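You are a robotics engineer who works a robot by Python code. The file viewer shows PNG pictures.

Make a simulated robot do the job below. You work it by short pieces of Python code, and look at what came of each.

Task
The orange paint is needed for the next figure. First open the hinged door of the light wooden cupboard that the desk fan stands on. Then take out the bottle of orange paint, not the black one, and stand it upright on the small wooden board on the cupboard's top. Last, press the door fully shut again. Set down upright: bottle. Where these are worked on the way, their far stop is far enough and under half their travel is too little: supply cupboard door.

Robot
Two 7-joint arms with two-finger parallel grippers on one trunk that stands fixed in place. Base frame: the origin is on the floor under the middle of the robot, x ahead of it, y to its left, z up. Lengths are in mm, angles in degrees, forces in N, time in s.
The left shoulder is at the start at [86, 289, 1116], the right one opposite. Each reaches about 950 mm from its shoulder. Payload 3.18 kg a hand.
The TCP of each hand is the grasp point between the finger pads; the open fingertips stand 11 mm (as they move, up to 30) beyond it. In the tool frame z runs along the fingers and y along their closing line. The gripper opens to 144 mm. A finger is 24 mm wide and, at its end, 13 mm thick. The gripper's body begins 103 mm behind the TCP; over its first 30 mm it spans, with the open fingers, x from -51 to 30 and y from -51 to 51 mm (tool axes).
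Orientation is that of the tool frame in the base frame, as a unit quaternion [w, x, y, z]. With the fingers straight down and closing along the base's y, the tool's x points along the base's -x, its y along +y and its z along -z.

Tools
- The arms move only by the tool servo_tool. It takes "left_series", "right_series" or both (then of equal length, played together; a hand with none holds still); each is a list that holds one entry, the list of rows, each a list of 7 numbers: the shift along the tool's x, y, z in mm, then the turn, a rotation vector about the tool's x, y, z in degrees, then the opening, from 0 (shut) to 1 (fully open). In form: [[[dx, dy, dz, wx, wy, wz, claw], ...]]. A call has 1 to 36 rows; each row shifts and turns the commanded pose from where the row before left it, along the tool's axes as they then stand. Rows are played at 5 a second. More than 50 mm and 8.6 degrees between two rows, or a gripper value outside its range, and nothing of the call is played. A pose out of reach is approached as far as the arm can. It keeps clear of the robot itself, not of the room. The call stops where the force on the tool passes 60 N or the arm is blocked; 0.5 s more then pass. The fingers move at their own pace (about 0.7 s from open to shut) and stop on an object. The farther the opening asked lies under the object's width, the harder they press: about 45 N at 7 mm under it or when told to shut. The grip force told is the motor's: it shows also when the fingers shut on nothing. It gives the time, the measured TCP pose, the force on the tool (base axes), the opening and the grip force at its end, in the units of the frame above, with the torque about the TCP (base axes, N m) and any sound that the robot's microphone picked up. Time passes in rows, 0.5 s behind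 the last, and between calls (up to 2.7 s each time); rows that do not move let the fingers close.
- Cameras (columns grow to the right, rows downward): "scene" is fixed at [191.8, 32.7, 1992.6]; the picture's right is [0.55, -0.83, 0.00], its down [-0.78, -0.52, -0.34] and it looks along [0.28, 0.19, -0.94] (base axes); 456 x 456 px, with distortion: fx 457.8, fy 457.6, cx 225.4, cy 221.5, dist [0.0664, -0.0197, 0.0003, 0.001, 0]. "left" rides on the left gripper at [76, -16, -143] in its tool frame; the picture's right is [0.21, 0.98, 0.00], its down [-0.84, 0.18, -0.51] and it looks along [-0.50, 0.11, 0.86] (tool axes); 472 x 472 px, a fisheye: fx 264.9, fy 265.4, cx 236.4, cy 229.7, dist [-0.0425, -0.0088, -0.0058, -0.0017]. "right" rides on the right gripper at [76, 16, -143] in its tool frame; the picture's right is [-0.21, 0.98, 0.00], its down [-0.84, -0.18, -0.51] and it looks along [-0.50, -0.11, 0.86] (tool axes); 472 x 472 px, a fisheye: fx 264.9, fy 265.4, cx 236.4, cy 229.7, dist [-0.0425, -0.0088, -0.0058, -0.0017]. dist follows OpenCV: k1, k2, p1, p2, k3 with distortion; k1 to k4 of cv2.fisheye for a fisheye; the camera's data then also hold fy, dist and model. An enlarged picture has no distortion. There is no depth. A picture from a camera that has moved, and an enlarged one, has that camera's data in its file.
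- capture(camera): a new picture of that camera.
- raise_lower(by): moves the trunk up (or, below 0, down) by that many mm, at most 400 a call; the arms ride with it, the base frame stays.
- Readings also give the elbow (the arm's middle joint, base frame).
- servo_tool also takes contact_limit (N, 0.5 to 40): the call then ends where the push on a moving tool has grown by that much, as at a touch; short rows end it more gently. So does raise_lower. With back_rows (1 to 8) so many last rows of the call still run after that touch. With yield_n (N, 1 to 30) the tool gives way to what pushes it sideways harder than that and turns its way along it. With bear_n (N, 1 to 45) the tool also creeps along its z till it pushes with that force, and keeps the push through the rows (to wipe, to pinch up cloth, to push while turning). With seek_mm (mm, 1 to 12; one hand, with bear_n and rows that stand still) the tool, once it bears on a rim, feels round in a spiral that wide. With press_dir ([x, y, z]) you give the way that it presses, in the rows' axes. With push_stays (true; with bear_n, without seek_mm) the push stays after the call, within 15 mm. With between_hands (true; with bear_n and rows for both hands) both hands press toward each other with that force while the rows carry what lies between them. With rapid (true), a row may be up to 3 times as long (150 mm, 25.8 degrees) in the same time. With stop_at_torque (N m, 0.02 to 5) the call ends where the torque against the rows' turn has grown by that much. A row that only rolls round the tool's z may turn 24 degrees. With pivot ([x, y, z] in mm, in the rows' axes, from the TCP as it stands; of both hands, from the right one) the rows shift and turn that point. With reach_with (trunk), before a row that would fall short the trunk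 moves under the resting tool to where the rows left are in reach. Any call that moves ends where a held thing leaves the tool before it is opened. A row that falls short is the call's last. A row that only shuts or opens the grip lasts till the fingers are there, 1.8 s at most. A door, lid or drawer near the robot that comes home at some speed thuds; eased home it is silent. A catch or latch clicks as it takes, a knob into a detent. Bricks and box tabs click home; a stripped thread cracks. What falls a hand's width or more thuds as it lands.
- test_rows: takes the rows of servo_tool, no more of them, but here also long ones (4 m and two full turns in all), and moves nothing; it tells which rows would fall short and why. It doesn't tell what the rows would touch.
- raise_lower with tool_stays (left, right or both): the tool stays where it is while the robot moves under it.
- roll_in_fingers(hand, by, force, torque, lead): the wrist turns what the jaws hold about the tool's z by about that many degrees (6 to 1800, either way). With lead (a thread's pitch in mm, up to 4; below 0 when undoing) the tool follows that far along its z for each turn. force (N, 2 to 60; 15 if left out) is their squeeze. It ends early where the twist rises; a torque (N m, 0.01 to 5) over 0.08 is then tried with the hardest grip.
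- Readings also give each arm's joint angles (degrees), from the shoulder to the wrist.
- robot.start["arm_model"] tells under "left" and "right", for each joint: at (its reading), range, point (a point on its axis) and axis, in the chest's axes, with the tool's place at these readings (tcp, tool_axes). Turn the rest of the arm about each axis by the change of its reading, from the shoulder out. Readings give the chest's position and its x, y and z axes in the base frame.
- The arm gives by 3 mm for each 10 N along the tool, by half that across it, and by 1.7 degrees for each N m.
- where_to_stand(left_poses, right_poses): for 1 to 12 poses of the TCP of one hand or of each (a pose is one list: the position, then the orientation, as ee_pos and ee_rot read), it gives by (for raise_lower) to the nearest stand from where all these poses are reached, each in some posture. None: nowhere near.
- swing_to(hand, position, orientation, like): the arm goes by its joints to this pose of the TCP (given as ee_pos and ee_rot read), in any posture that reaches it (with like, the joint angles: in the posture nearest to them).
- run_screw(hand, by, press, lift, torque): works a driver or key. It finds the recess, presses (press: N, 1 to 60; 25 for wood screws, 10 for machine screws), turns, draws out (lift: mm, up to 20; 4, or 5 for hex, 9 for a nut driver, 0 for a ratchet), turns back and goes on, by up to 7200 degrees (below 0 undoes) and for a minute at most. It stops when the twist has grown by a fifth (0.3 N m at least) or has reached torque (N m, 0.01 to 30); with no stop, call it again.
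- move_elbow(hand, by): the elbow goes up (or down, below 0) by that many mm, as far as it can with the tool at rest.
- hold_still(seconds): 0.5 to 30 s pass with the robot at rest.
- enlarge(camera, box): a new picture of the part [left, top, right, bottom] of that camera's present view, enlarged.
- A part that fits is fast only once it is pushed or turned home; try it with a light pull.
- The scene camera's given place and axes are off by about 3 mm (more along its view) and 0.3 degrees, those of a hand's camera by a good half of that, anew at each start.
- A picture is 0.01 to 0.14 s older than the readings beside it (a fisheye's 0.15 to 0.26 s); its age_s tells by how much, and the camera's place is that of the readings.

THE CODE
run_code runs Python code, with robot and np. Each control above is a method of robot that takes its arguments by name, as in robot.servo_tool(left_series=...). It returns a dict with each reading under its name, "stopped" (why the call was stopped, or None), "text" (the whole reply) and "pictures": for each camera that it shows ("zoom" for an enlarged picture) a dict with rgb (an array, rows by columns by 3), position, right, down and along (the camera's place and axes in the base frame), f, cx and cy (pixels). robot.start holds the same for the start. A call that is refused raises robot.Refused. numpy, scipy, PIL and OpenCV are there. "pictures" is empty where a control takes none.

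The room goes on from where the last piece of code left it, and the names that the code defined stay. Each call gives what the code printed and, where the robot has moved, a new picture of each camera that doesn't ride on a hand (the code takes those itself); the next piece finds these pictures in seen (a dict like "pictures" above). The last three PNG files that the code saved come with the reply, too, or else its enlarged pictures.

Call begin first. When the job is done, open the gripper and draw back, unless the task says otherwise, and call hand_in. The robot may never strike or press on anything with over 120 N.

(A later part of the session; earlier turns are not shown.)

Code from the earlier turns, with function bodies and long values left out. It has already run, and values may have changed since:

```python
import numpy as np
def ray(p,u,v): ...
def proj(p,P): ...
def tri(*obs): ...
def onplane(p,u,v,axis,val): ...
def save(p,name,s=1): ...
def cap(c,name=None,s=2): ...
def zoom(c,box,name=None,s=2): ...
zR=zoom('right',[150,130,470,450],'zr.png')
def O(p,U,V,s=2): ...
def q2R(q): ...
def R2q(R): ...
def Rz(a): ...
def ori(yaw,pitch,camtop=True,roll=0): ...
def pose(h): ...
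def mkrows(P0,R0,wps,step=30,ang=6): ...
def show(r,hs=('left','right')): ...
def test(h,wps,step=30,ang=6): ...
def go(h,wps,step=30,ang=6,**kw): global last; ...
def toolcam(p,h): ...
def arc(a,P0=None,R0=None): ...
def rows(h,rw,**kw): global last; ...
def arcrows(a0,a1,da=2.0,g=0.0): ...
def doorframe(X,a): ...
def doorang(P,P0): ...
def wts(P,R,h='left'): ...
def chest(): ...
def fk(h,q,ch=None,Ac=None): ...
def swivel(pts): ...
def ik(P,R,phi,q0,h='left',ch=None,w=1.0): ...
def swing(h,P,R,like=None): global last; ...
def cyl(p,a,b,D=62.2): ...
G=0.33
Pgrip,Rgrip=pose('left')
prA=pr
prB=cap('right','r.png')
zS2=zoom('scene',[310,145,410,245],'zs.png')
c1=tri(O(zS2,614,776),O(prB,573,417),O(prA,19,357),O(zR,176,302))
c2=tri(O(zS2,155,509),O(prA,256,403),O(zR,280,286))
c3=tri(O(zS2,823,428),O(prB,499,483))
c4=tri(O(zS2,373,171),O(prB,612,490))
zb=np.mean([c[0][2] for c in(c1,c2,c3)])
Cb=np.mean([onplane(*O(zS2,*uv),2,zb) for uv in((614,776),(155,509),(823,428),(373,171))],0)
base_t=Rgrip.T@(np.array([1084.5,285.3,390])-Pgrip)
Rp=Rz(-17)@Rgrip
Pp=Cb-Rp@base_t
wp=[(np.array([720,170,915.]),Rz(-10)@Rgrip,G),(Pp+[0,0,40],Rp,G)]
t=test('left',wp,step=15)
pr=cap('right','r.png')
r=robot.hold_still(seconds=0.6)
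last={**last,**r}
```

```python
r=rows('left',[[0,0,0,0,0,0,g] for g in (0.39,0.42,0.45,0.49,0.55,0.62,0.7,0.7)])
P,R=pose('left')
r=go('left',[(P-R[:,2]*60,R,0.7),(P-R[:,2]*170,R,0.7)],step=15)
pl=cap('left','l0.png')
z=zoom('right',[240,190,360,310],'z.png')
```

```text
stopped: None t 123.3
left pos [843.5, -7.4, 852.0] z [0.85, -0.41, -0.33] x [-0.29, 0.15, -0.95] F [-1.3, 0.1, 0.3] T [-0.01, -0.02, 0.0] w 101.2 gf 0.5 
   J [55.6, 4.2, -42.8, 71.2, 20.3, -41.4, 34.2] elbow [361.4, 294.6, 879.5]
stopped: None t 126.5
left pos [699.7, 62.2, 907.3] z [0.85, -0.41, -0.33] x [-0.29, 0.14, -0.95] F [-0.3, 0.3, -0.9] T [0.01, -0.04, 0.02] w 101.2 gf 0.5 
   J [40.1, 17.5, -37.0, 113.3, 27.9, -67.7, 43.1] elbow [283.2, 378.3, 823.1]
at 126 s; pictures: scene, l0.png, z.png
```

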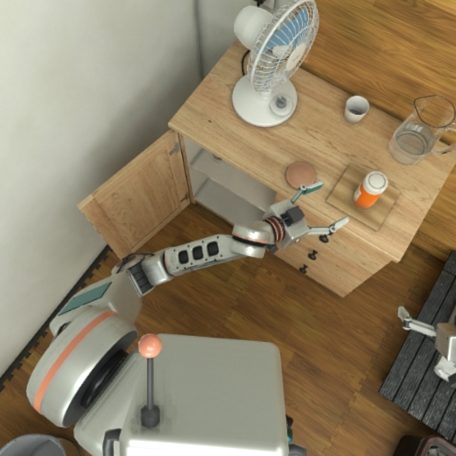

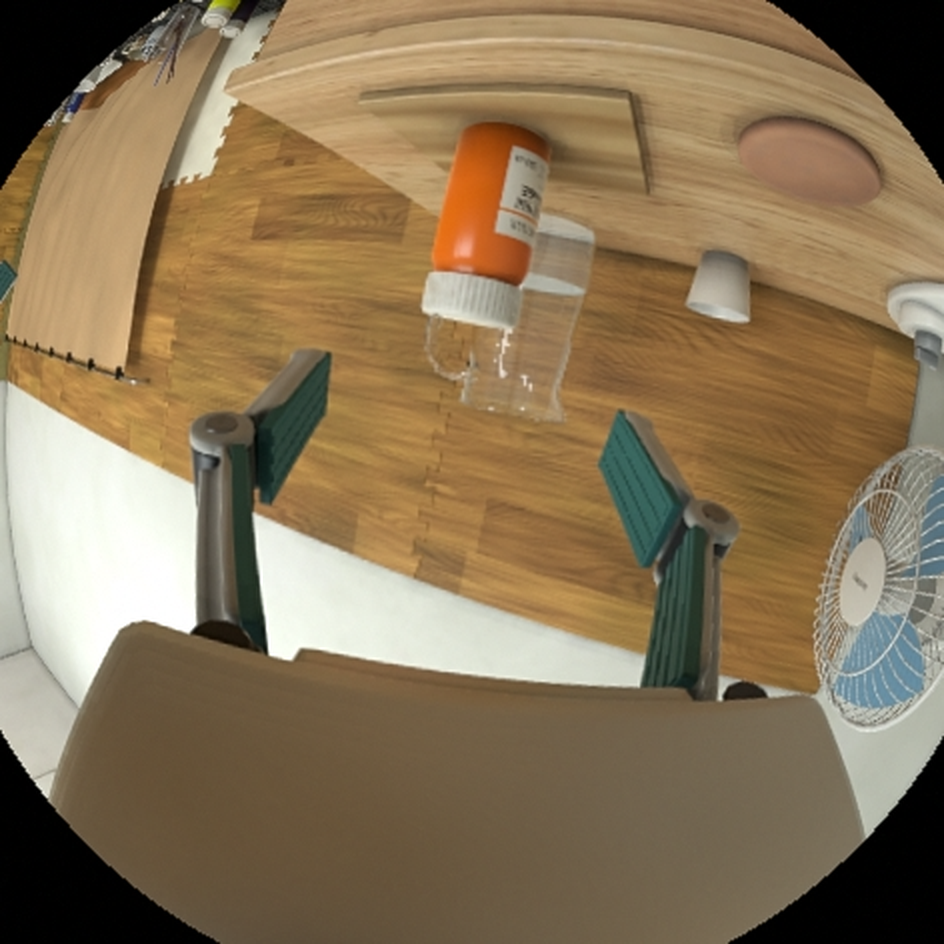

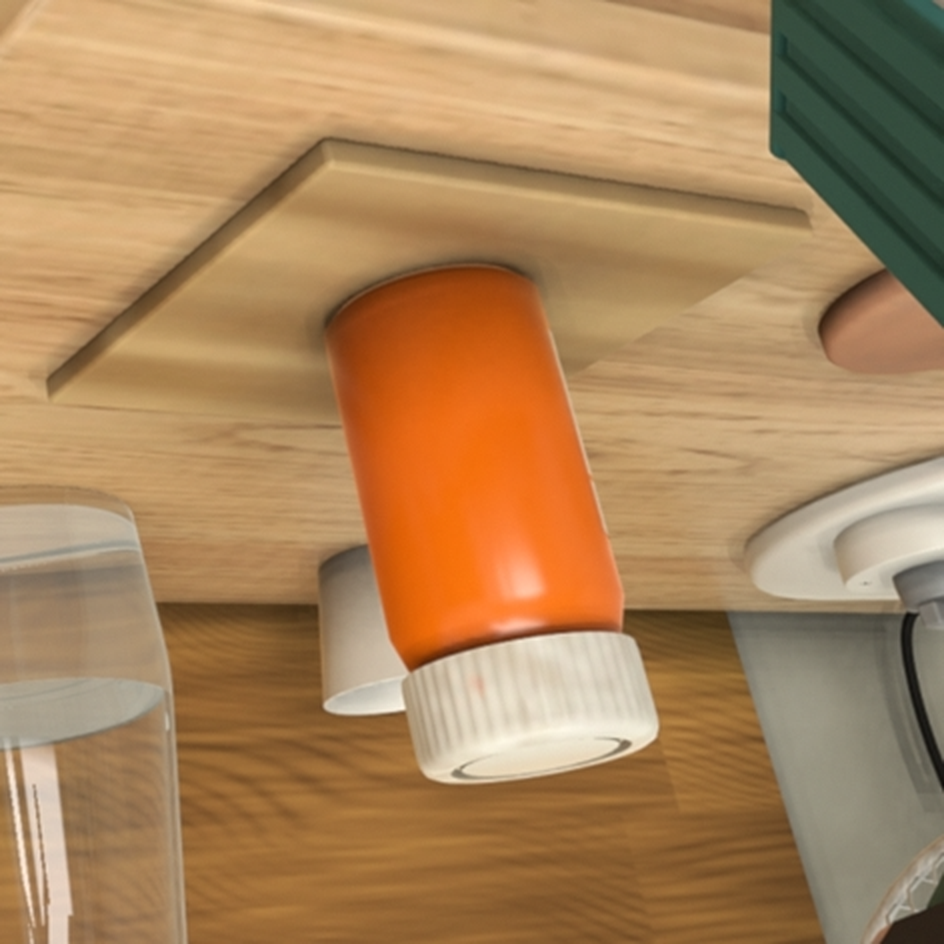

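```python
Po0=np.array([725,385,690.])
Po=arc(103,Po0,np.eye(3))[0];print(Po)
Ro=ori(-20,90,False)
wp=[(np.array([600,330,850.]),ori(-20,55,False),0.02),(np.array([545,560,800.]),Ro,0.02),(Po+[0,0,100],Ro,0.02)]
t=test('left',wp,step=30)
if 'every row' in t['text']:
    r=go('left',wp[:1],step=30)
    r=go('left',wp[1:2],step=30)
pl=cap('left','l0.png')
```

```text
[546.7 697.2 690. ]
24 rows: every row is in reach
stopped: None t 129.1
left pos [599.2, 331.6, 847.6] z [0.54, -0.2, -0.81] x [-0.76, 0.28, -0.58] F [-0.7, -0.3, -0.1] T [-0.02, 0.01, 0.0] w 2.7 gf 0.0 
   J [36.8, 53.1, -22.3, 122.2, 82.4, -97.4, 50.4] elbow [213.8, 571.8, 924.2]
stopped: None t 131.2
left pos [546.3, 558.6, 802.1] z [-0.0, 0.0, -1.0] x [-0.94, 0.34, 0.0] F [0.1, -1.1, -0.4] T [0.0, -0.02, -0.01] w 2.7 gf 0.3 
   J [50.3, 64.5, -32.2, 90.4, 114.7, -125.5, 38.0] elbow [216.5, 611.2, 1001.7]
at 131 s; pictures: scene, l0.png
```

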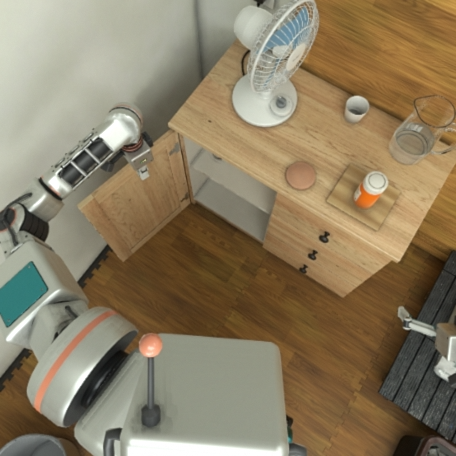

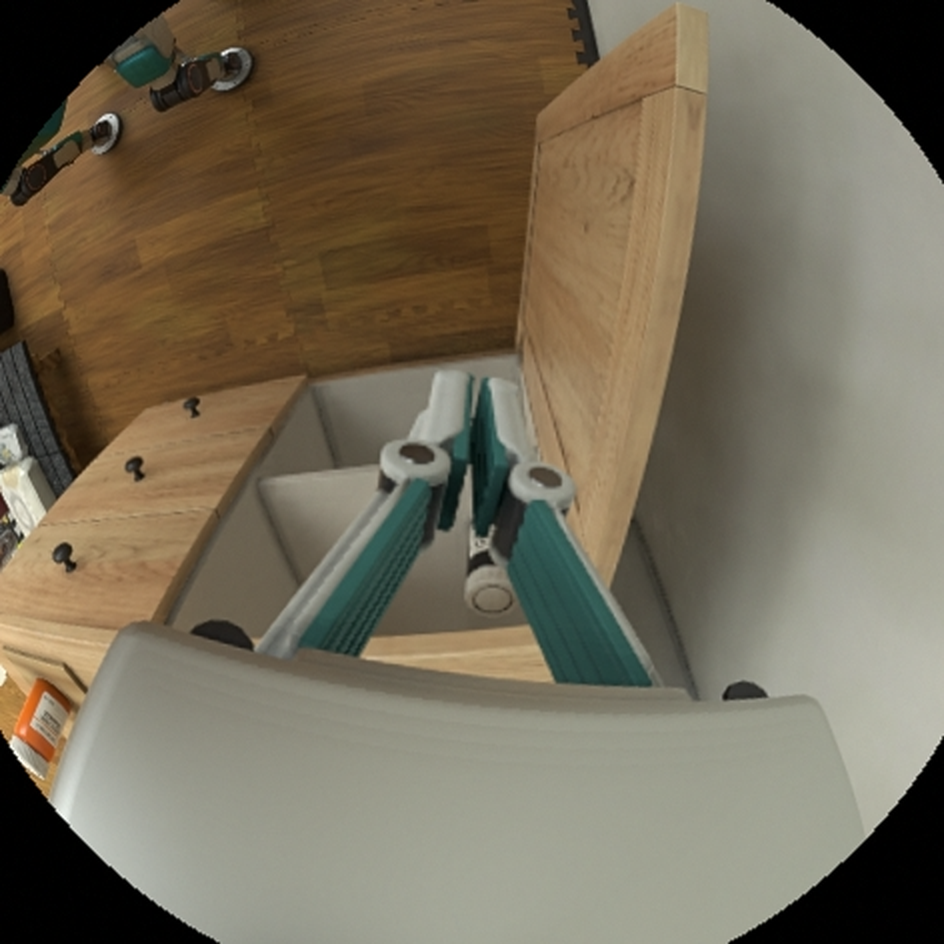

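```python
for U,V in[(708,12),(706,93),(683,300),(655,430),(676,85)]:
    X=onplane(*O(pl,U,V),2,695);print(X,doorframe(X,103))
Ro=ori(-10,90,False)
r=go('left',[(Po+[0,0,75],Ro,0.02)],step=15,contact_limit=6)
pl=cap('left','l0.png')
```

```text
[373.  704.7 695. ] [756.7 214.1 695. ]
[426.  692.3 695. ] [756.9 268.5 695. ]
[536.9 669.3 695. ] [754.3 381.8 695. ]
[609.8 653.4 695. ] [753.4 456.4 695. ]
[423.1 676.1 695. ] [773.3 269.3 695. ]
stopped: None t 137.6
left pos [544.9, 698.9, 767.1] z [0.0, 0.01, -1.0] x [-0.98, 0.18, -0.0] F [0.9, -0.2, -0.3] T [0.01, 0.02, -0.04] w 2.7 gf 0.0 
   J [49.4, 62.7, -25.5, 65.3, 103.4, -118.1, 18.5] elbow [219.8, 607.1, 996.1]
at 138 s; pictures: scene, l0.png
```

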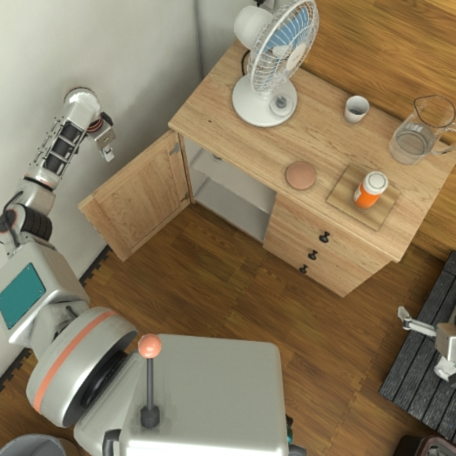

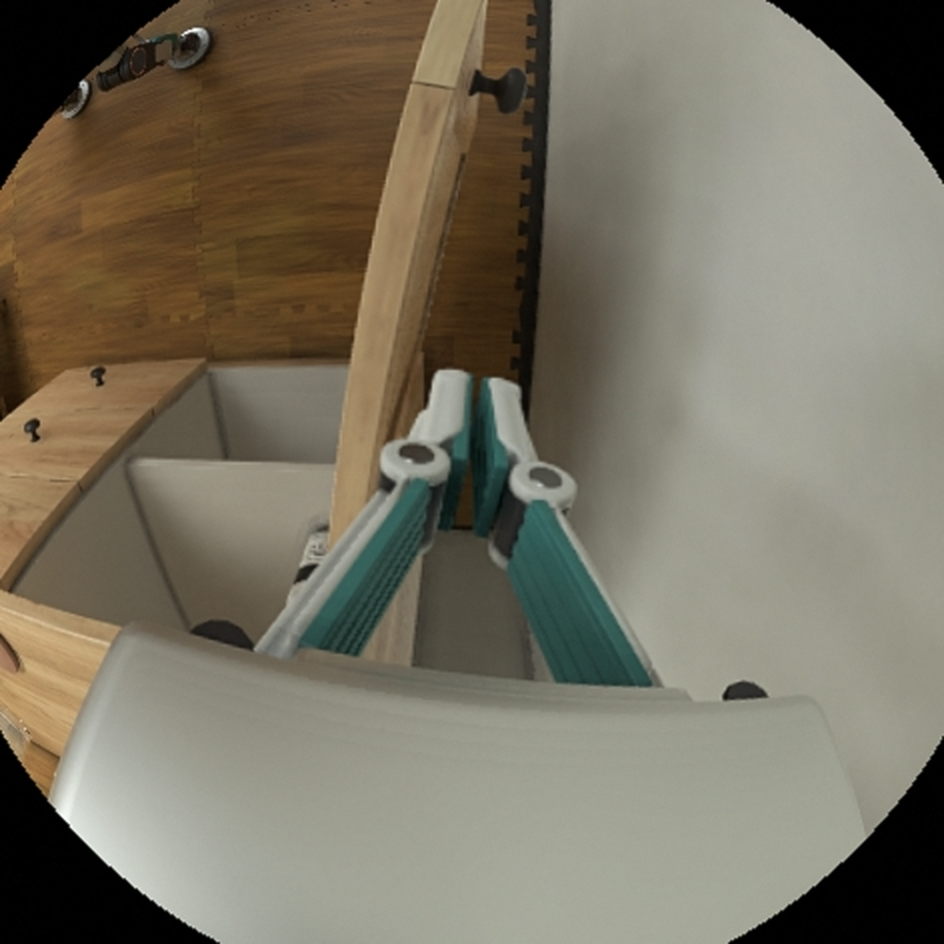

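```python
Po0=np.array([725,385,695.])
def cw(a): return (arc(a,Po0,np.eye(3))[0],Ro,0.02)
t=test('left',[cw(a) for a in np.arange(103,10,-4)],step=40)
if 'every row' in t['text']:
    r=go('left',[cw(103)],step=10,contact_limit=6)
    if not r['stopped']:
        r=go('left',[cw(a) for a in np.arange(101,58,-2)],step=20,contact_limit=10)
pl=cap('left','l0.png')
```

```text
25 rows: every row is in reach
stopped: None t 140.9
left pos [548.6, 695.5, 694.3] z [-0.0, -0.0, -1.0] x [-0.98, 0.18, 0.0] F [-0.6, -0.6, -0.4] T [0.01, -0.01, -0.01] w 2.7 gf 0.3 
   J [46.1, 57.8, -25.8, 58.8, 95.3, -108.3, 10.6] elbow [231.2, 589.6, 967.7]
stopped: None t 148.4
left pos [549.6, 526.6, 696.3] z [0.0, 0.0, -1.0] x [-0.99, 0.17, 0.0] F [-0.2, -0.2, -0.5] T [-0.01, 0.05, -0.01] w 2.7 gf 0.1 
   J [40.3, 57.0, -31.6, 88.0, 98.5, -112.7, 42.2] elbow [216.7, 586.6, 949.7]
at 148 s; pictures: scene, l0.png
```

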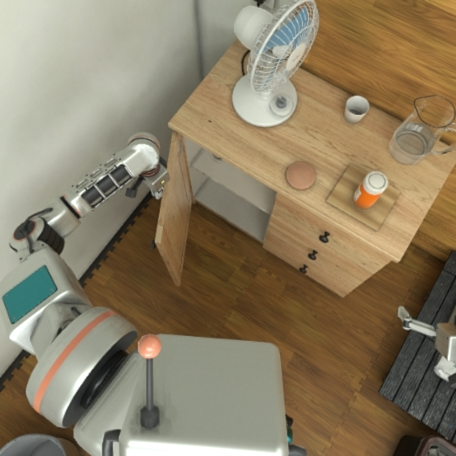

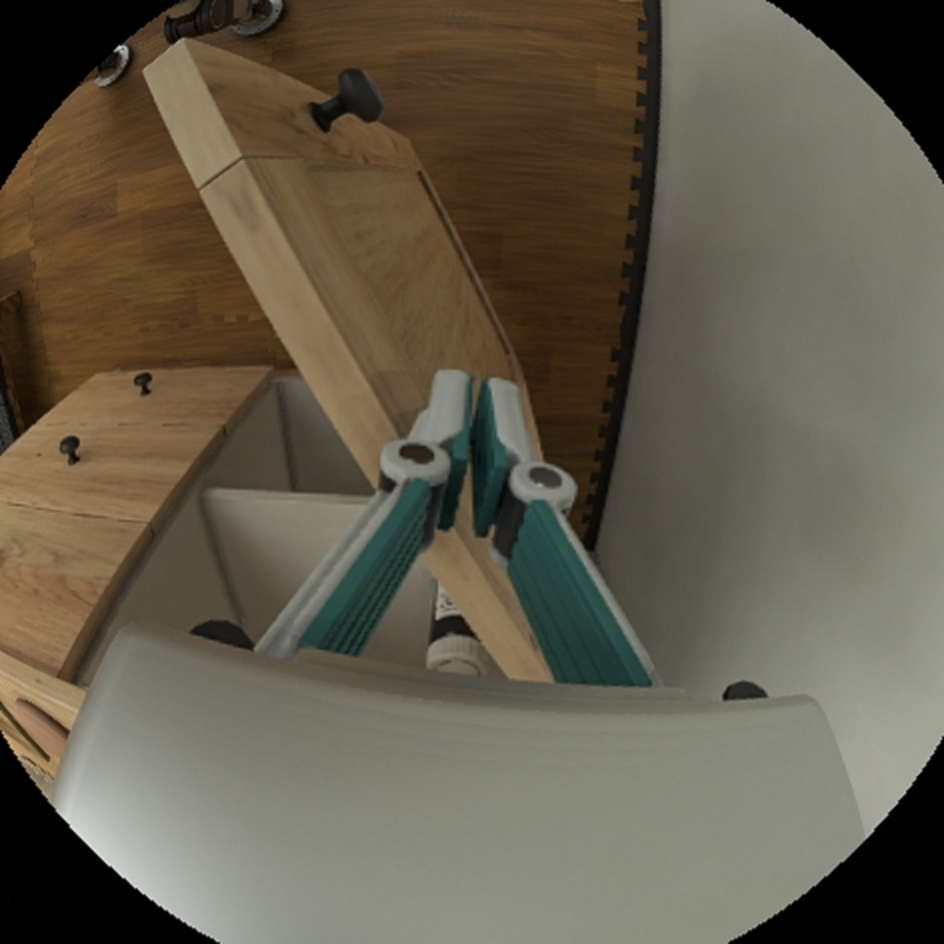

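```python
r=go('left',[cw(a) for a in np.arange(57,9,-2)],step=20,contact_limit=10)
print(r['text'][-400:])
pl=cap('left','l0.png')
```

```text
stopped: None t 156.7
left pos [680.2, 395.1, 693.3] z [-0.0, -0.0, -1.0] x [-0.98, 0.17, -0.0] F [-0.5, -0.2, -0.6] T [0.01, 0.0, 0.01] w 2.7 gf 0.1 
   J [60.9, 31.4, -40.4, 63.3, 89.0, -117.6, 44.7] elbow [349.4, 459.5, 931.0]
01, -0.01, 0.0]
right_grip_width: 143.7
right_grip_force: 0.1
right_joint angles: [114.4, 63.8, -115.9, 115.1, -114.9, 49.3, -171.6]
right_elbow: [271.5, -604.0, 1149.5]
left joints allow a turn about the tool's z of: [210.0, -120.0]
trunk travel left (down, up): [-199.0, 170.0]
chest position: [65.9, -0.5, 1119.6]
chest axes: [[0.9851, 0.0, -0.1718], [0.0, 1.0, -0.0001], [0.1718, 0.0001, 0.9851]]
at 157 s; pictures: scene, l0.png
```

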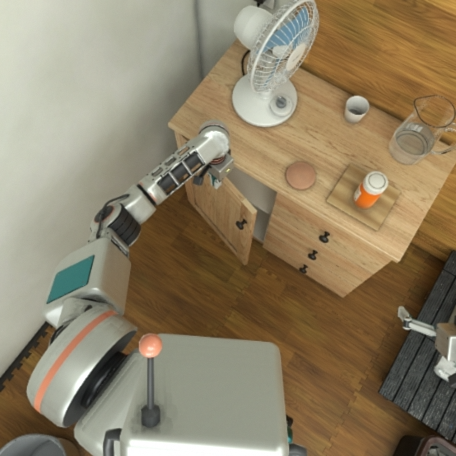

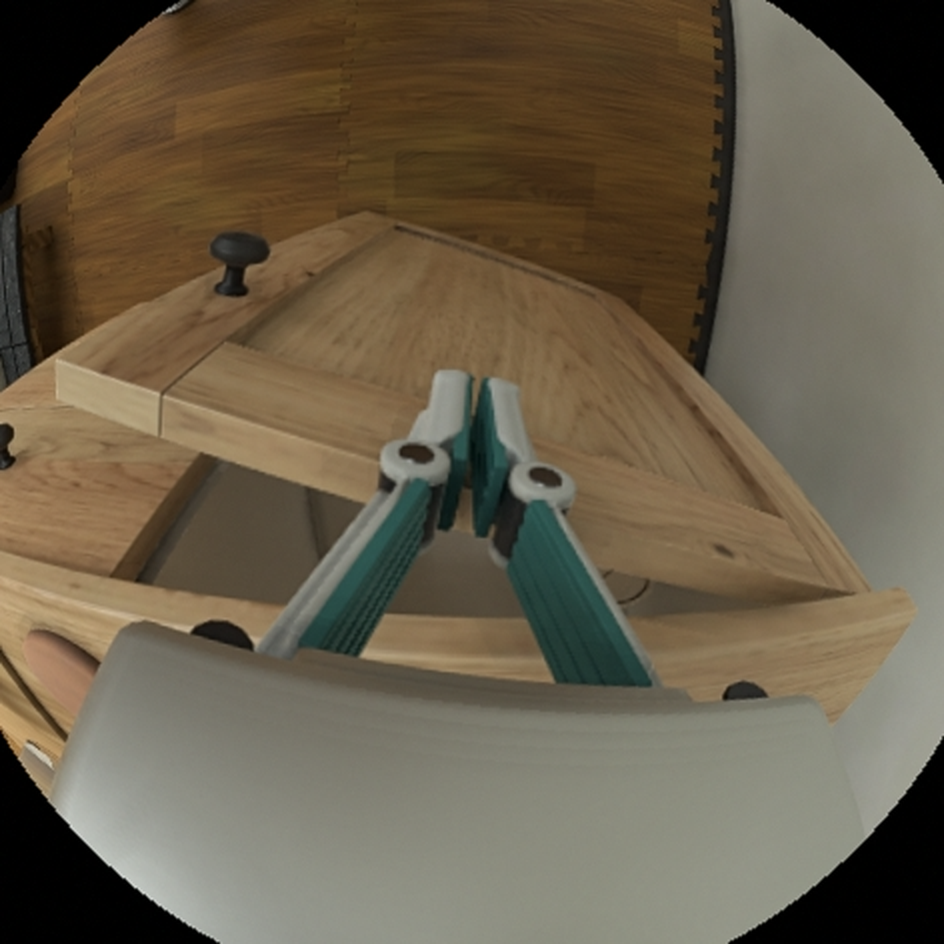

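```python
Rc=ori(-5,40,False)
Pc0=np.array([728,253,645.])
def cp(a): return (arc(a,Pc0,np.eye(3))[0],Rc,0.02)
P,R=pose('left')
wp=[(P+[-45,0,0],R,0.02),(cp(23)[0]+[0,30,15],ori(-5,50,False),0.02),cp(22)]
t=test('left',wp+[cp(a) for a in (15,8,0,-2)],step=25)
if 'every row' in t['text']:
    r=go('left',wp,step=20)
    r=go('left',[cp(a) for a in np.arange(20,3,-2)],step=20,contact_limit=8)
pl=cap('left','l0.png')
```

```text
19 rows: every row is in reach
stopped: None t 159.7
left pos [595.7, 290.9, 645.7] z [0.76, -0.06, -0.64] x [-0.64, 0.06, -0.77] F [-0.5, -0.8, 0.3] T [0.0, -0.01, 0.01] w 2.7 gf 0.0 
   J [13.1, 38.3, -32.0, 112.0, 17.5, -60.8, 60.5] elbow [126.9, 500.6, 821.8]
stopped: None t 164.7
left pos [705.4, 254.2, 644.3] z [0.76, -0.06, -0.64] x [-0.64, 0.06, -0.77] F [-0.2, 0.8, -0.2] T [-0.01, 0.0, -0.01] w 2.7 gf 0.1 
   J [30.1, 28.0, -36.9, 92.8, 21.2, -58.9, 54.2] elbow [221.8, 441.7, 811.7]
heard click
at 165 s; pictures: scene, l0.png
```

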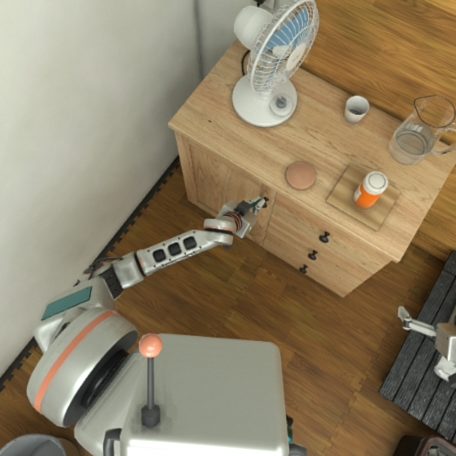

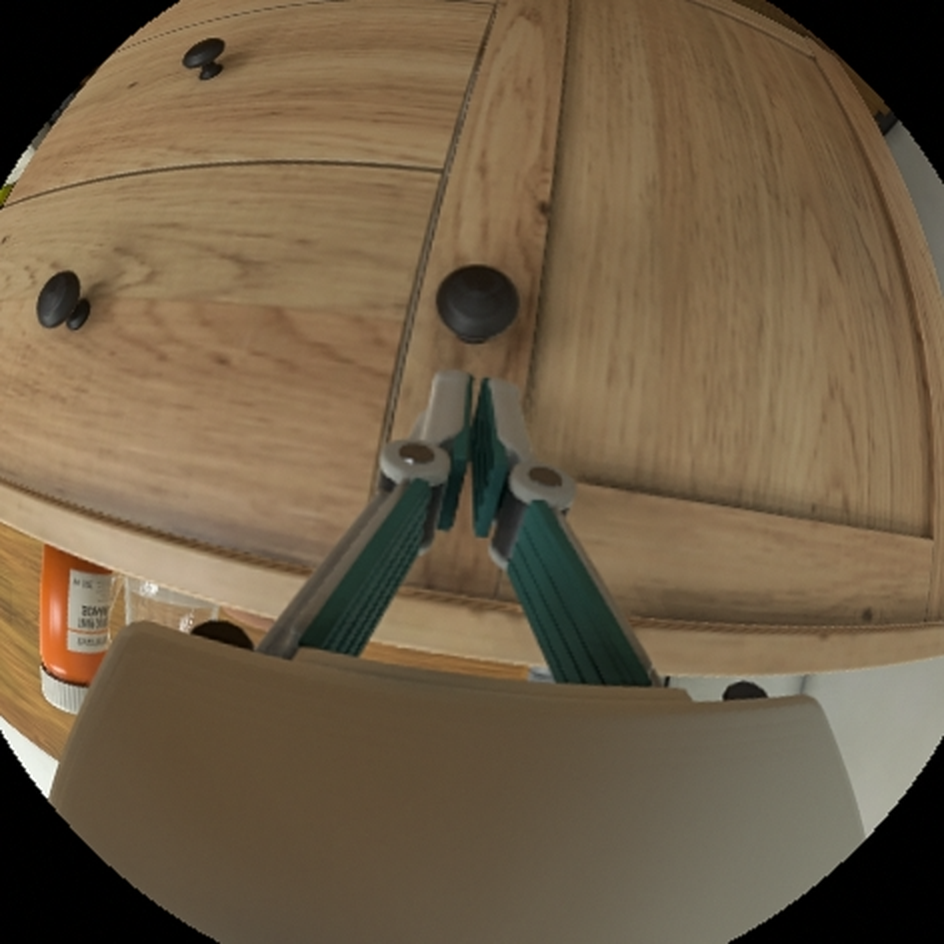

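```python
r=go('left',[(np.array([720,252,645.]),Rc,0.02)],step=4,contact_limit=8)
if not r['stopped']:
    r=go('left',[(np.array([740,252,645.]),Rc,0.02)],step=1.0,contact_limit=8)
print('contact at',r['left_ee_pos'],r['left_contact_force'])
P,R=pose('left')
r=go('left',[(P+[-30,0,0],R,0.02),(np.array([600,290,720.]),ori(0,50,False),1.0)],step=15)
pl=cap('left','l0.png')
print('knob predicted',proj(pl,[736,247,580])*2)
zS3=zoom('scene',[160,100,310,250],'zs.png')
```

```text
stopped: None t 166.0
left pos [718.2, 254.4, 643.6] z [0.76, -0.07, -0.64] x [-0.64, 0.06, -0.77] F [1.3, -0.1, -0.3] T [0.02, 0.0, -0.02] w 2.7 gf 0.1 
   J [31.9, 27.5, -37.3, 90.3, 22.1, -57.4, 52.7] elbow [233.9, 439.6, 815.8]
stopped: stopped in row 20 (left hand): the force on the tool changed by as much as was asked; the commanded pose now lies on the row's line, as far along as the tool got t 170.4
left pos [734.1, 253.2, 647.9] z [0.76, -0.06, -0.64] x [-0.64, 0.05, -0.77] F [-2.0, 1.1, -0.3] T [-0.01, 0.0, 0.03] w 2.7 gf 0.0 
   J [34.1, 25.9, -37.3, 87.1, 22.4, -57.1, 51.9] elbow [248.2, 430.4, 818.8]
contact at [734.1, 253.2, 647.9] [-2.0, 1.1, -0.3]
stopped: None t 173.2
left pos [598.7, 288.9, 718.4] z [0.64, -0.01, -0.77] x [-0.77, -0.0, -0.64] F [-0.1, 0.0, -0.1] T [0.0, -0.06, -0.04] w 143.7 gf 0.1 
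   J [22.0, 35.1, -27.3, 119.4, 42.1, -92.9, 66.4] elbow [178.3, 486.4, 821.5]
knob predicted [[406.8 308.3]]
at 173 s; pictures: scene, l0.png, zs.png
```

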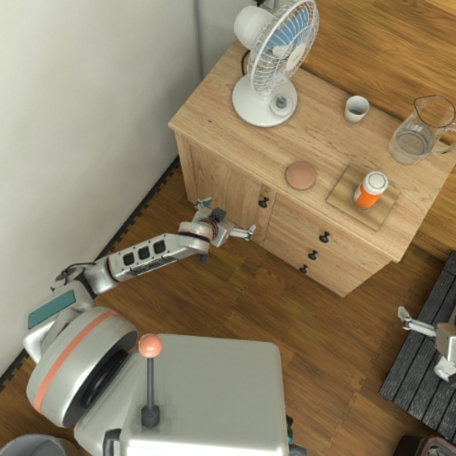

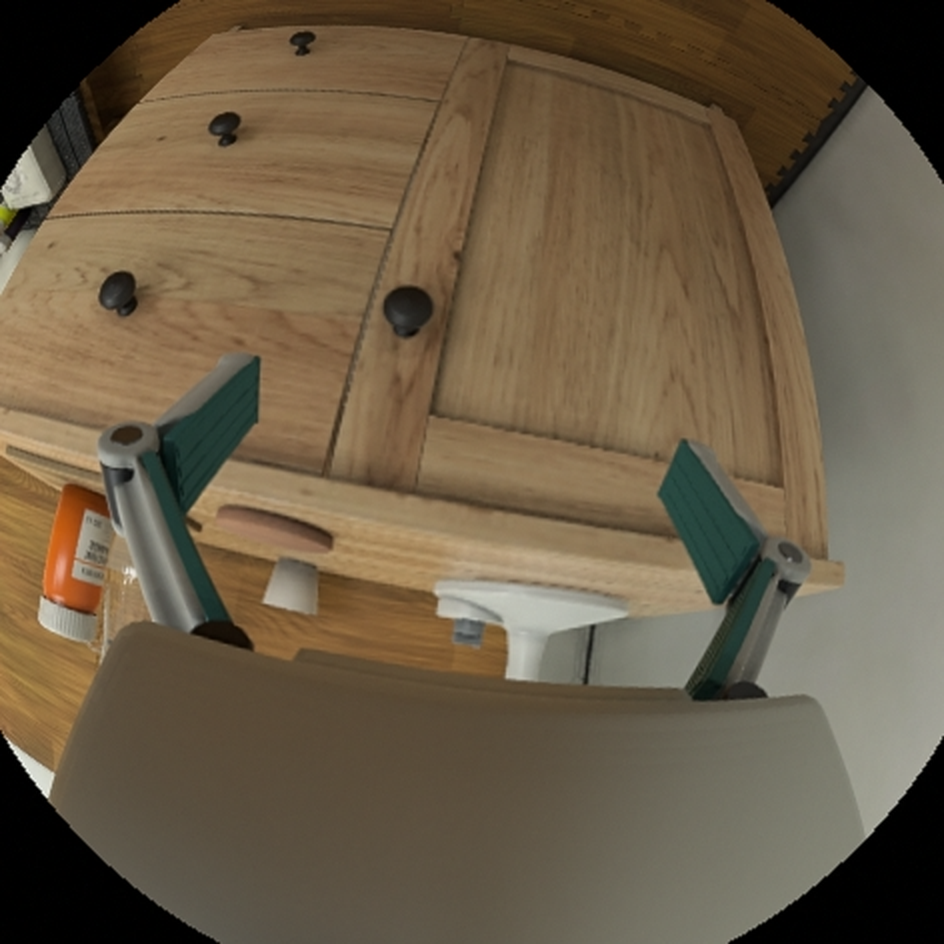

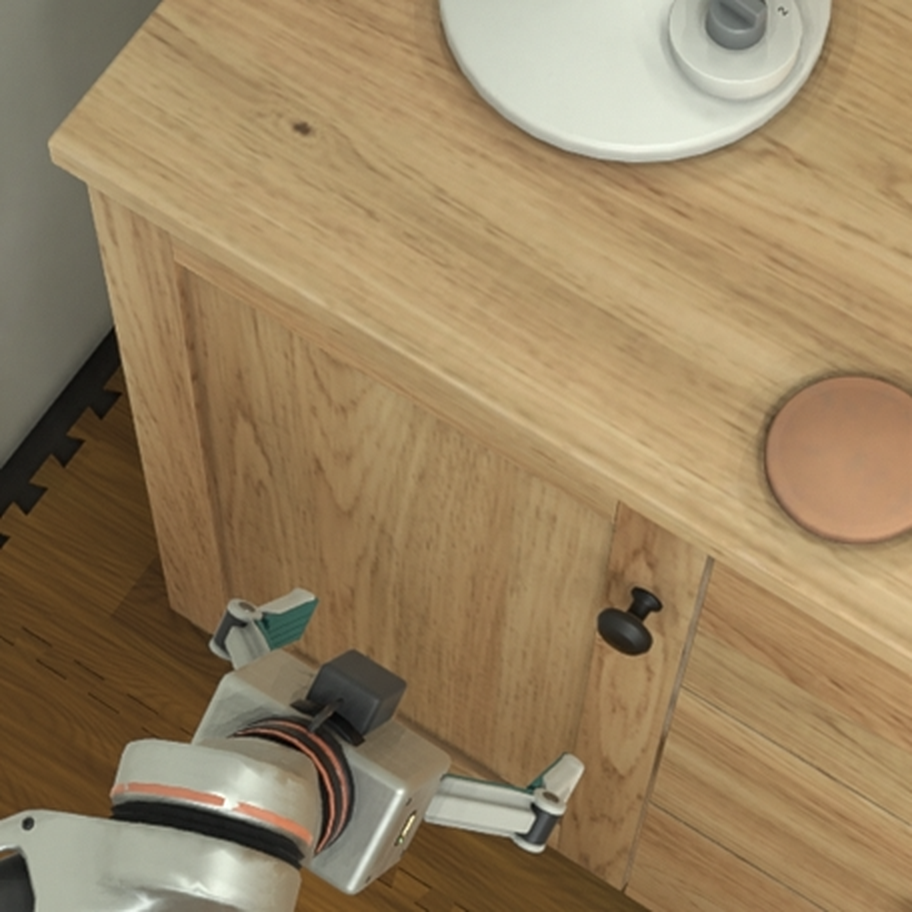

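```python
wp=[(np.array([520,360,830.]),ori(0,60,False),1.0)]
t=test('left',wp,step=25)
if 'every row' in t['text']: r=go('left',wp,step=25)
r=robot.hold_still(seconds=1.5);last={**last,**r};show(r)
z=zoom('scene',[150,0,456,306],'zs.png')
```

```text
7 rows: every row is in reach
stopped: None t 175.3
left pos [519.9, 361.2, 830.7] z [0.5, -0.0, -0.86] x [-0.86, 0.0, -0.5] F [0.4, -0.2, -0.4] T [0.0, -0.02, 0.0] w 143.7 gf 0.1 
   J [24.5, 52.3, -13.7, 135.4, 82.9, -118.4, 81.9] elbow [171.7, 571.1, 902.9]
stopped: None t 176.8
left pos [521.2, 361.5, 830.9] z [0.5, -0.0, -0.86] x [-0.86, 0.0, -0.5] F [-0.1, 0.5, -0.1] T [-0.01, -0.01, -0.01] w 143.7 gf 0.1 
   J [24.7, 52.3, -13.9, 135.4, 83.1, -118.6, 82.1] elbow [171.7, 571.1, 902.9]
right pos [620.0, -290.3, 861.2] z [0.47, 0.33, -0.82] x [-0.67, -0.47, -0.57] F [-0.2, -0.5, -0.4] T [0.0, 0.01, 0.0] w 143.7 gf 0.2 
   J [114.3, 63.8, -115.8, 115.1, -114.9, 49.2, -171.6] elbow [271.5, -604.0, 1149.5]
at 177 s; pictures: scene, zs.png
```

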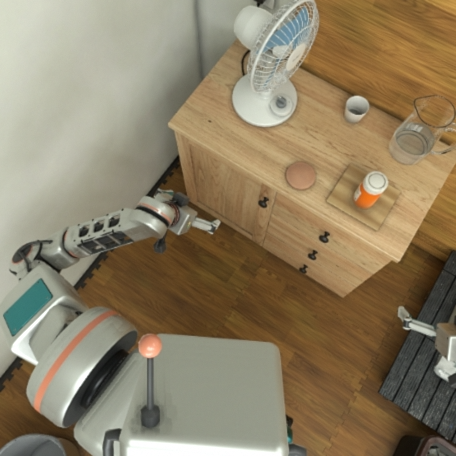

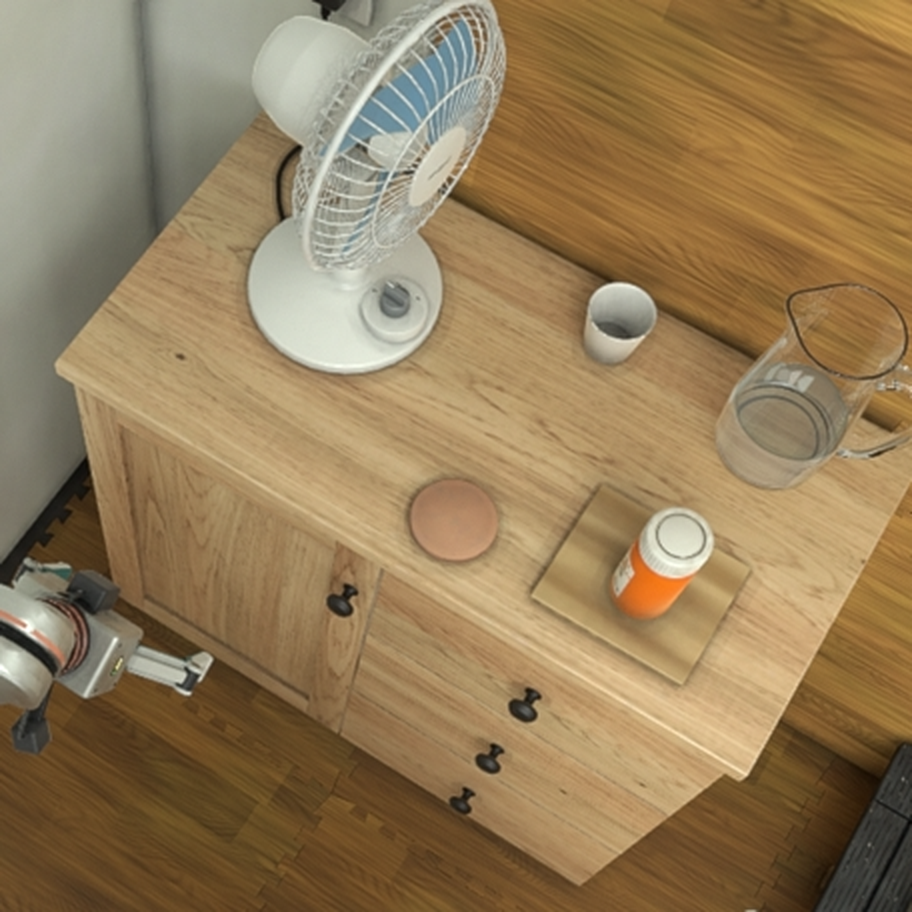

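Request:
hand_in()

```text
Handed in.
```

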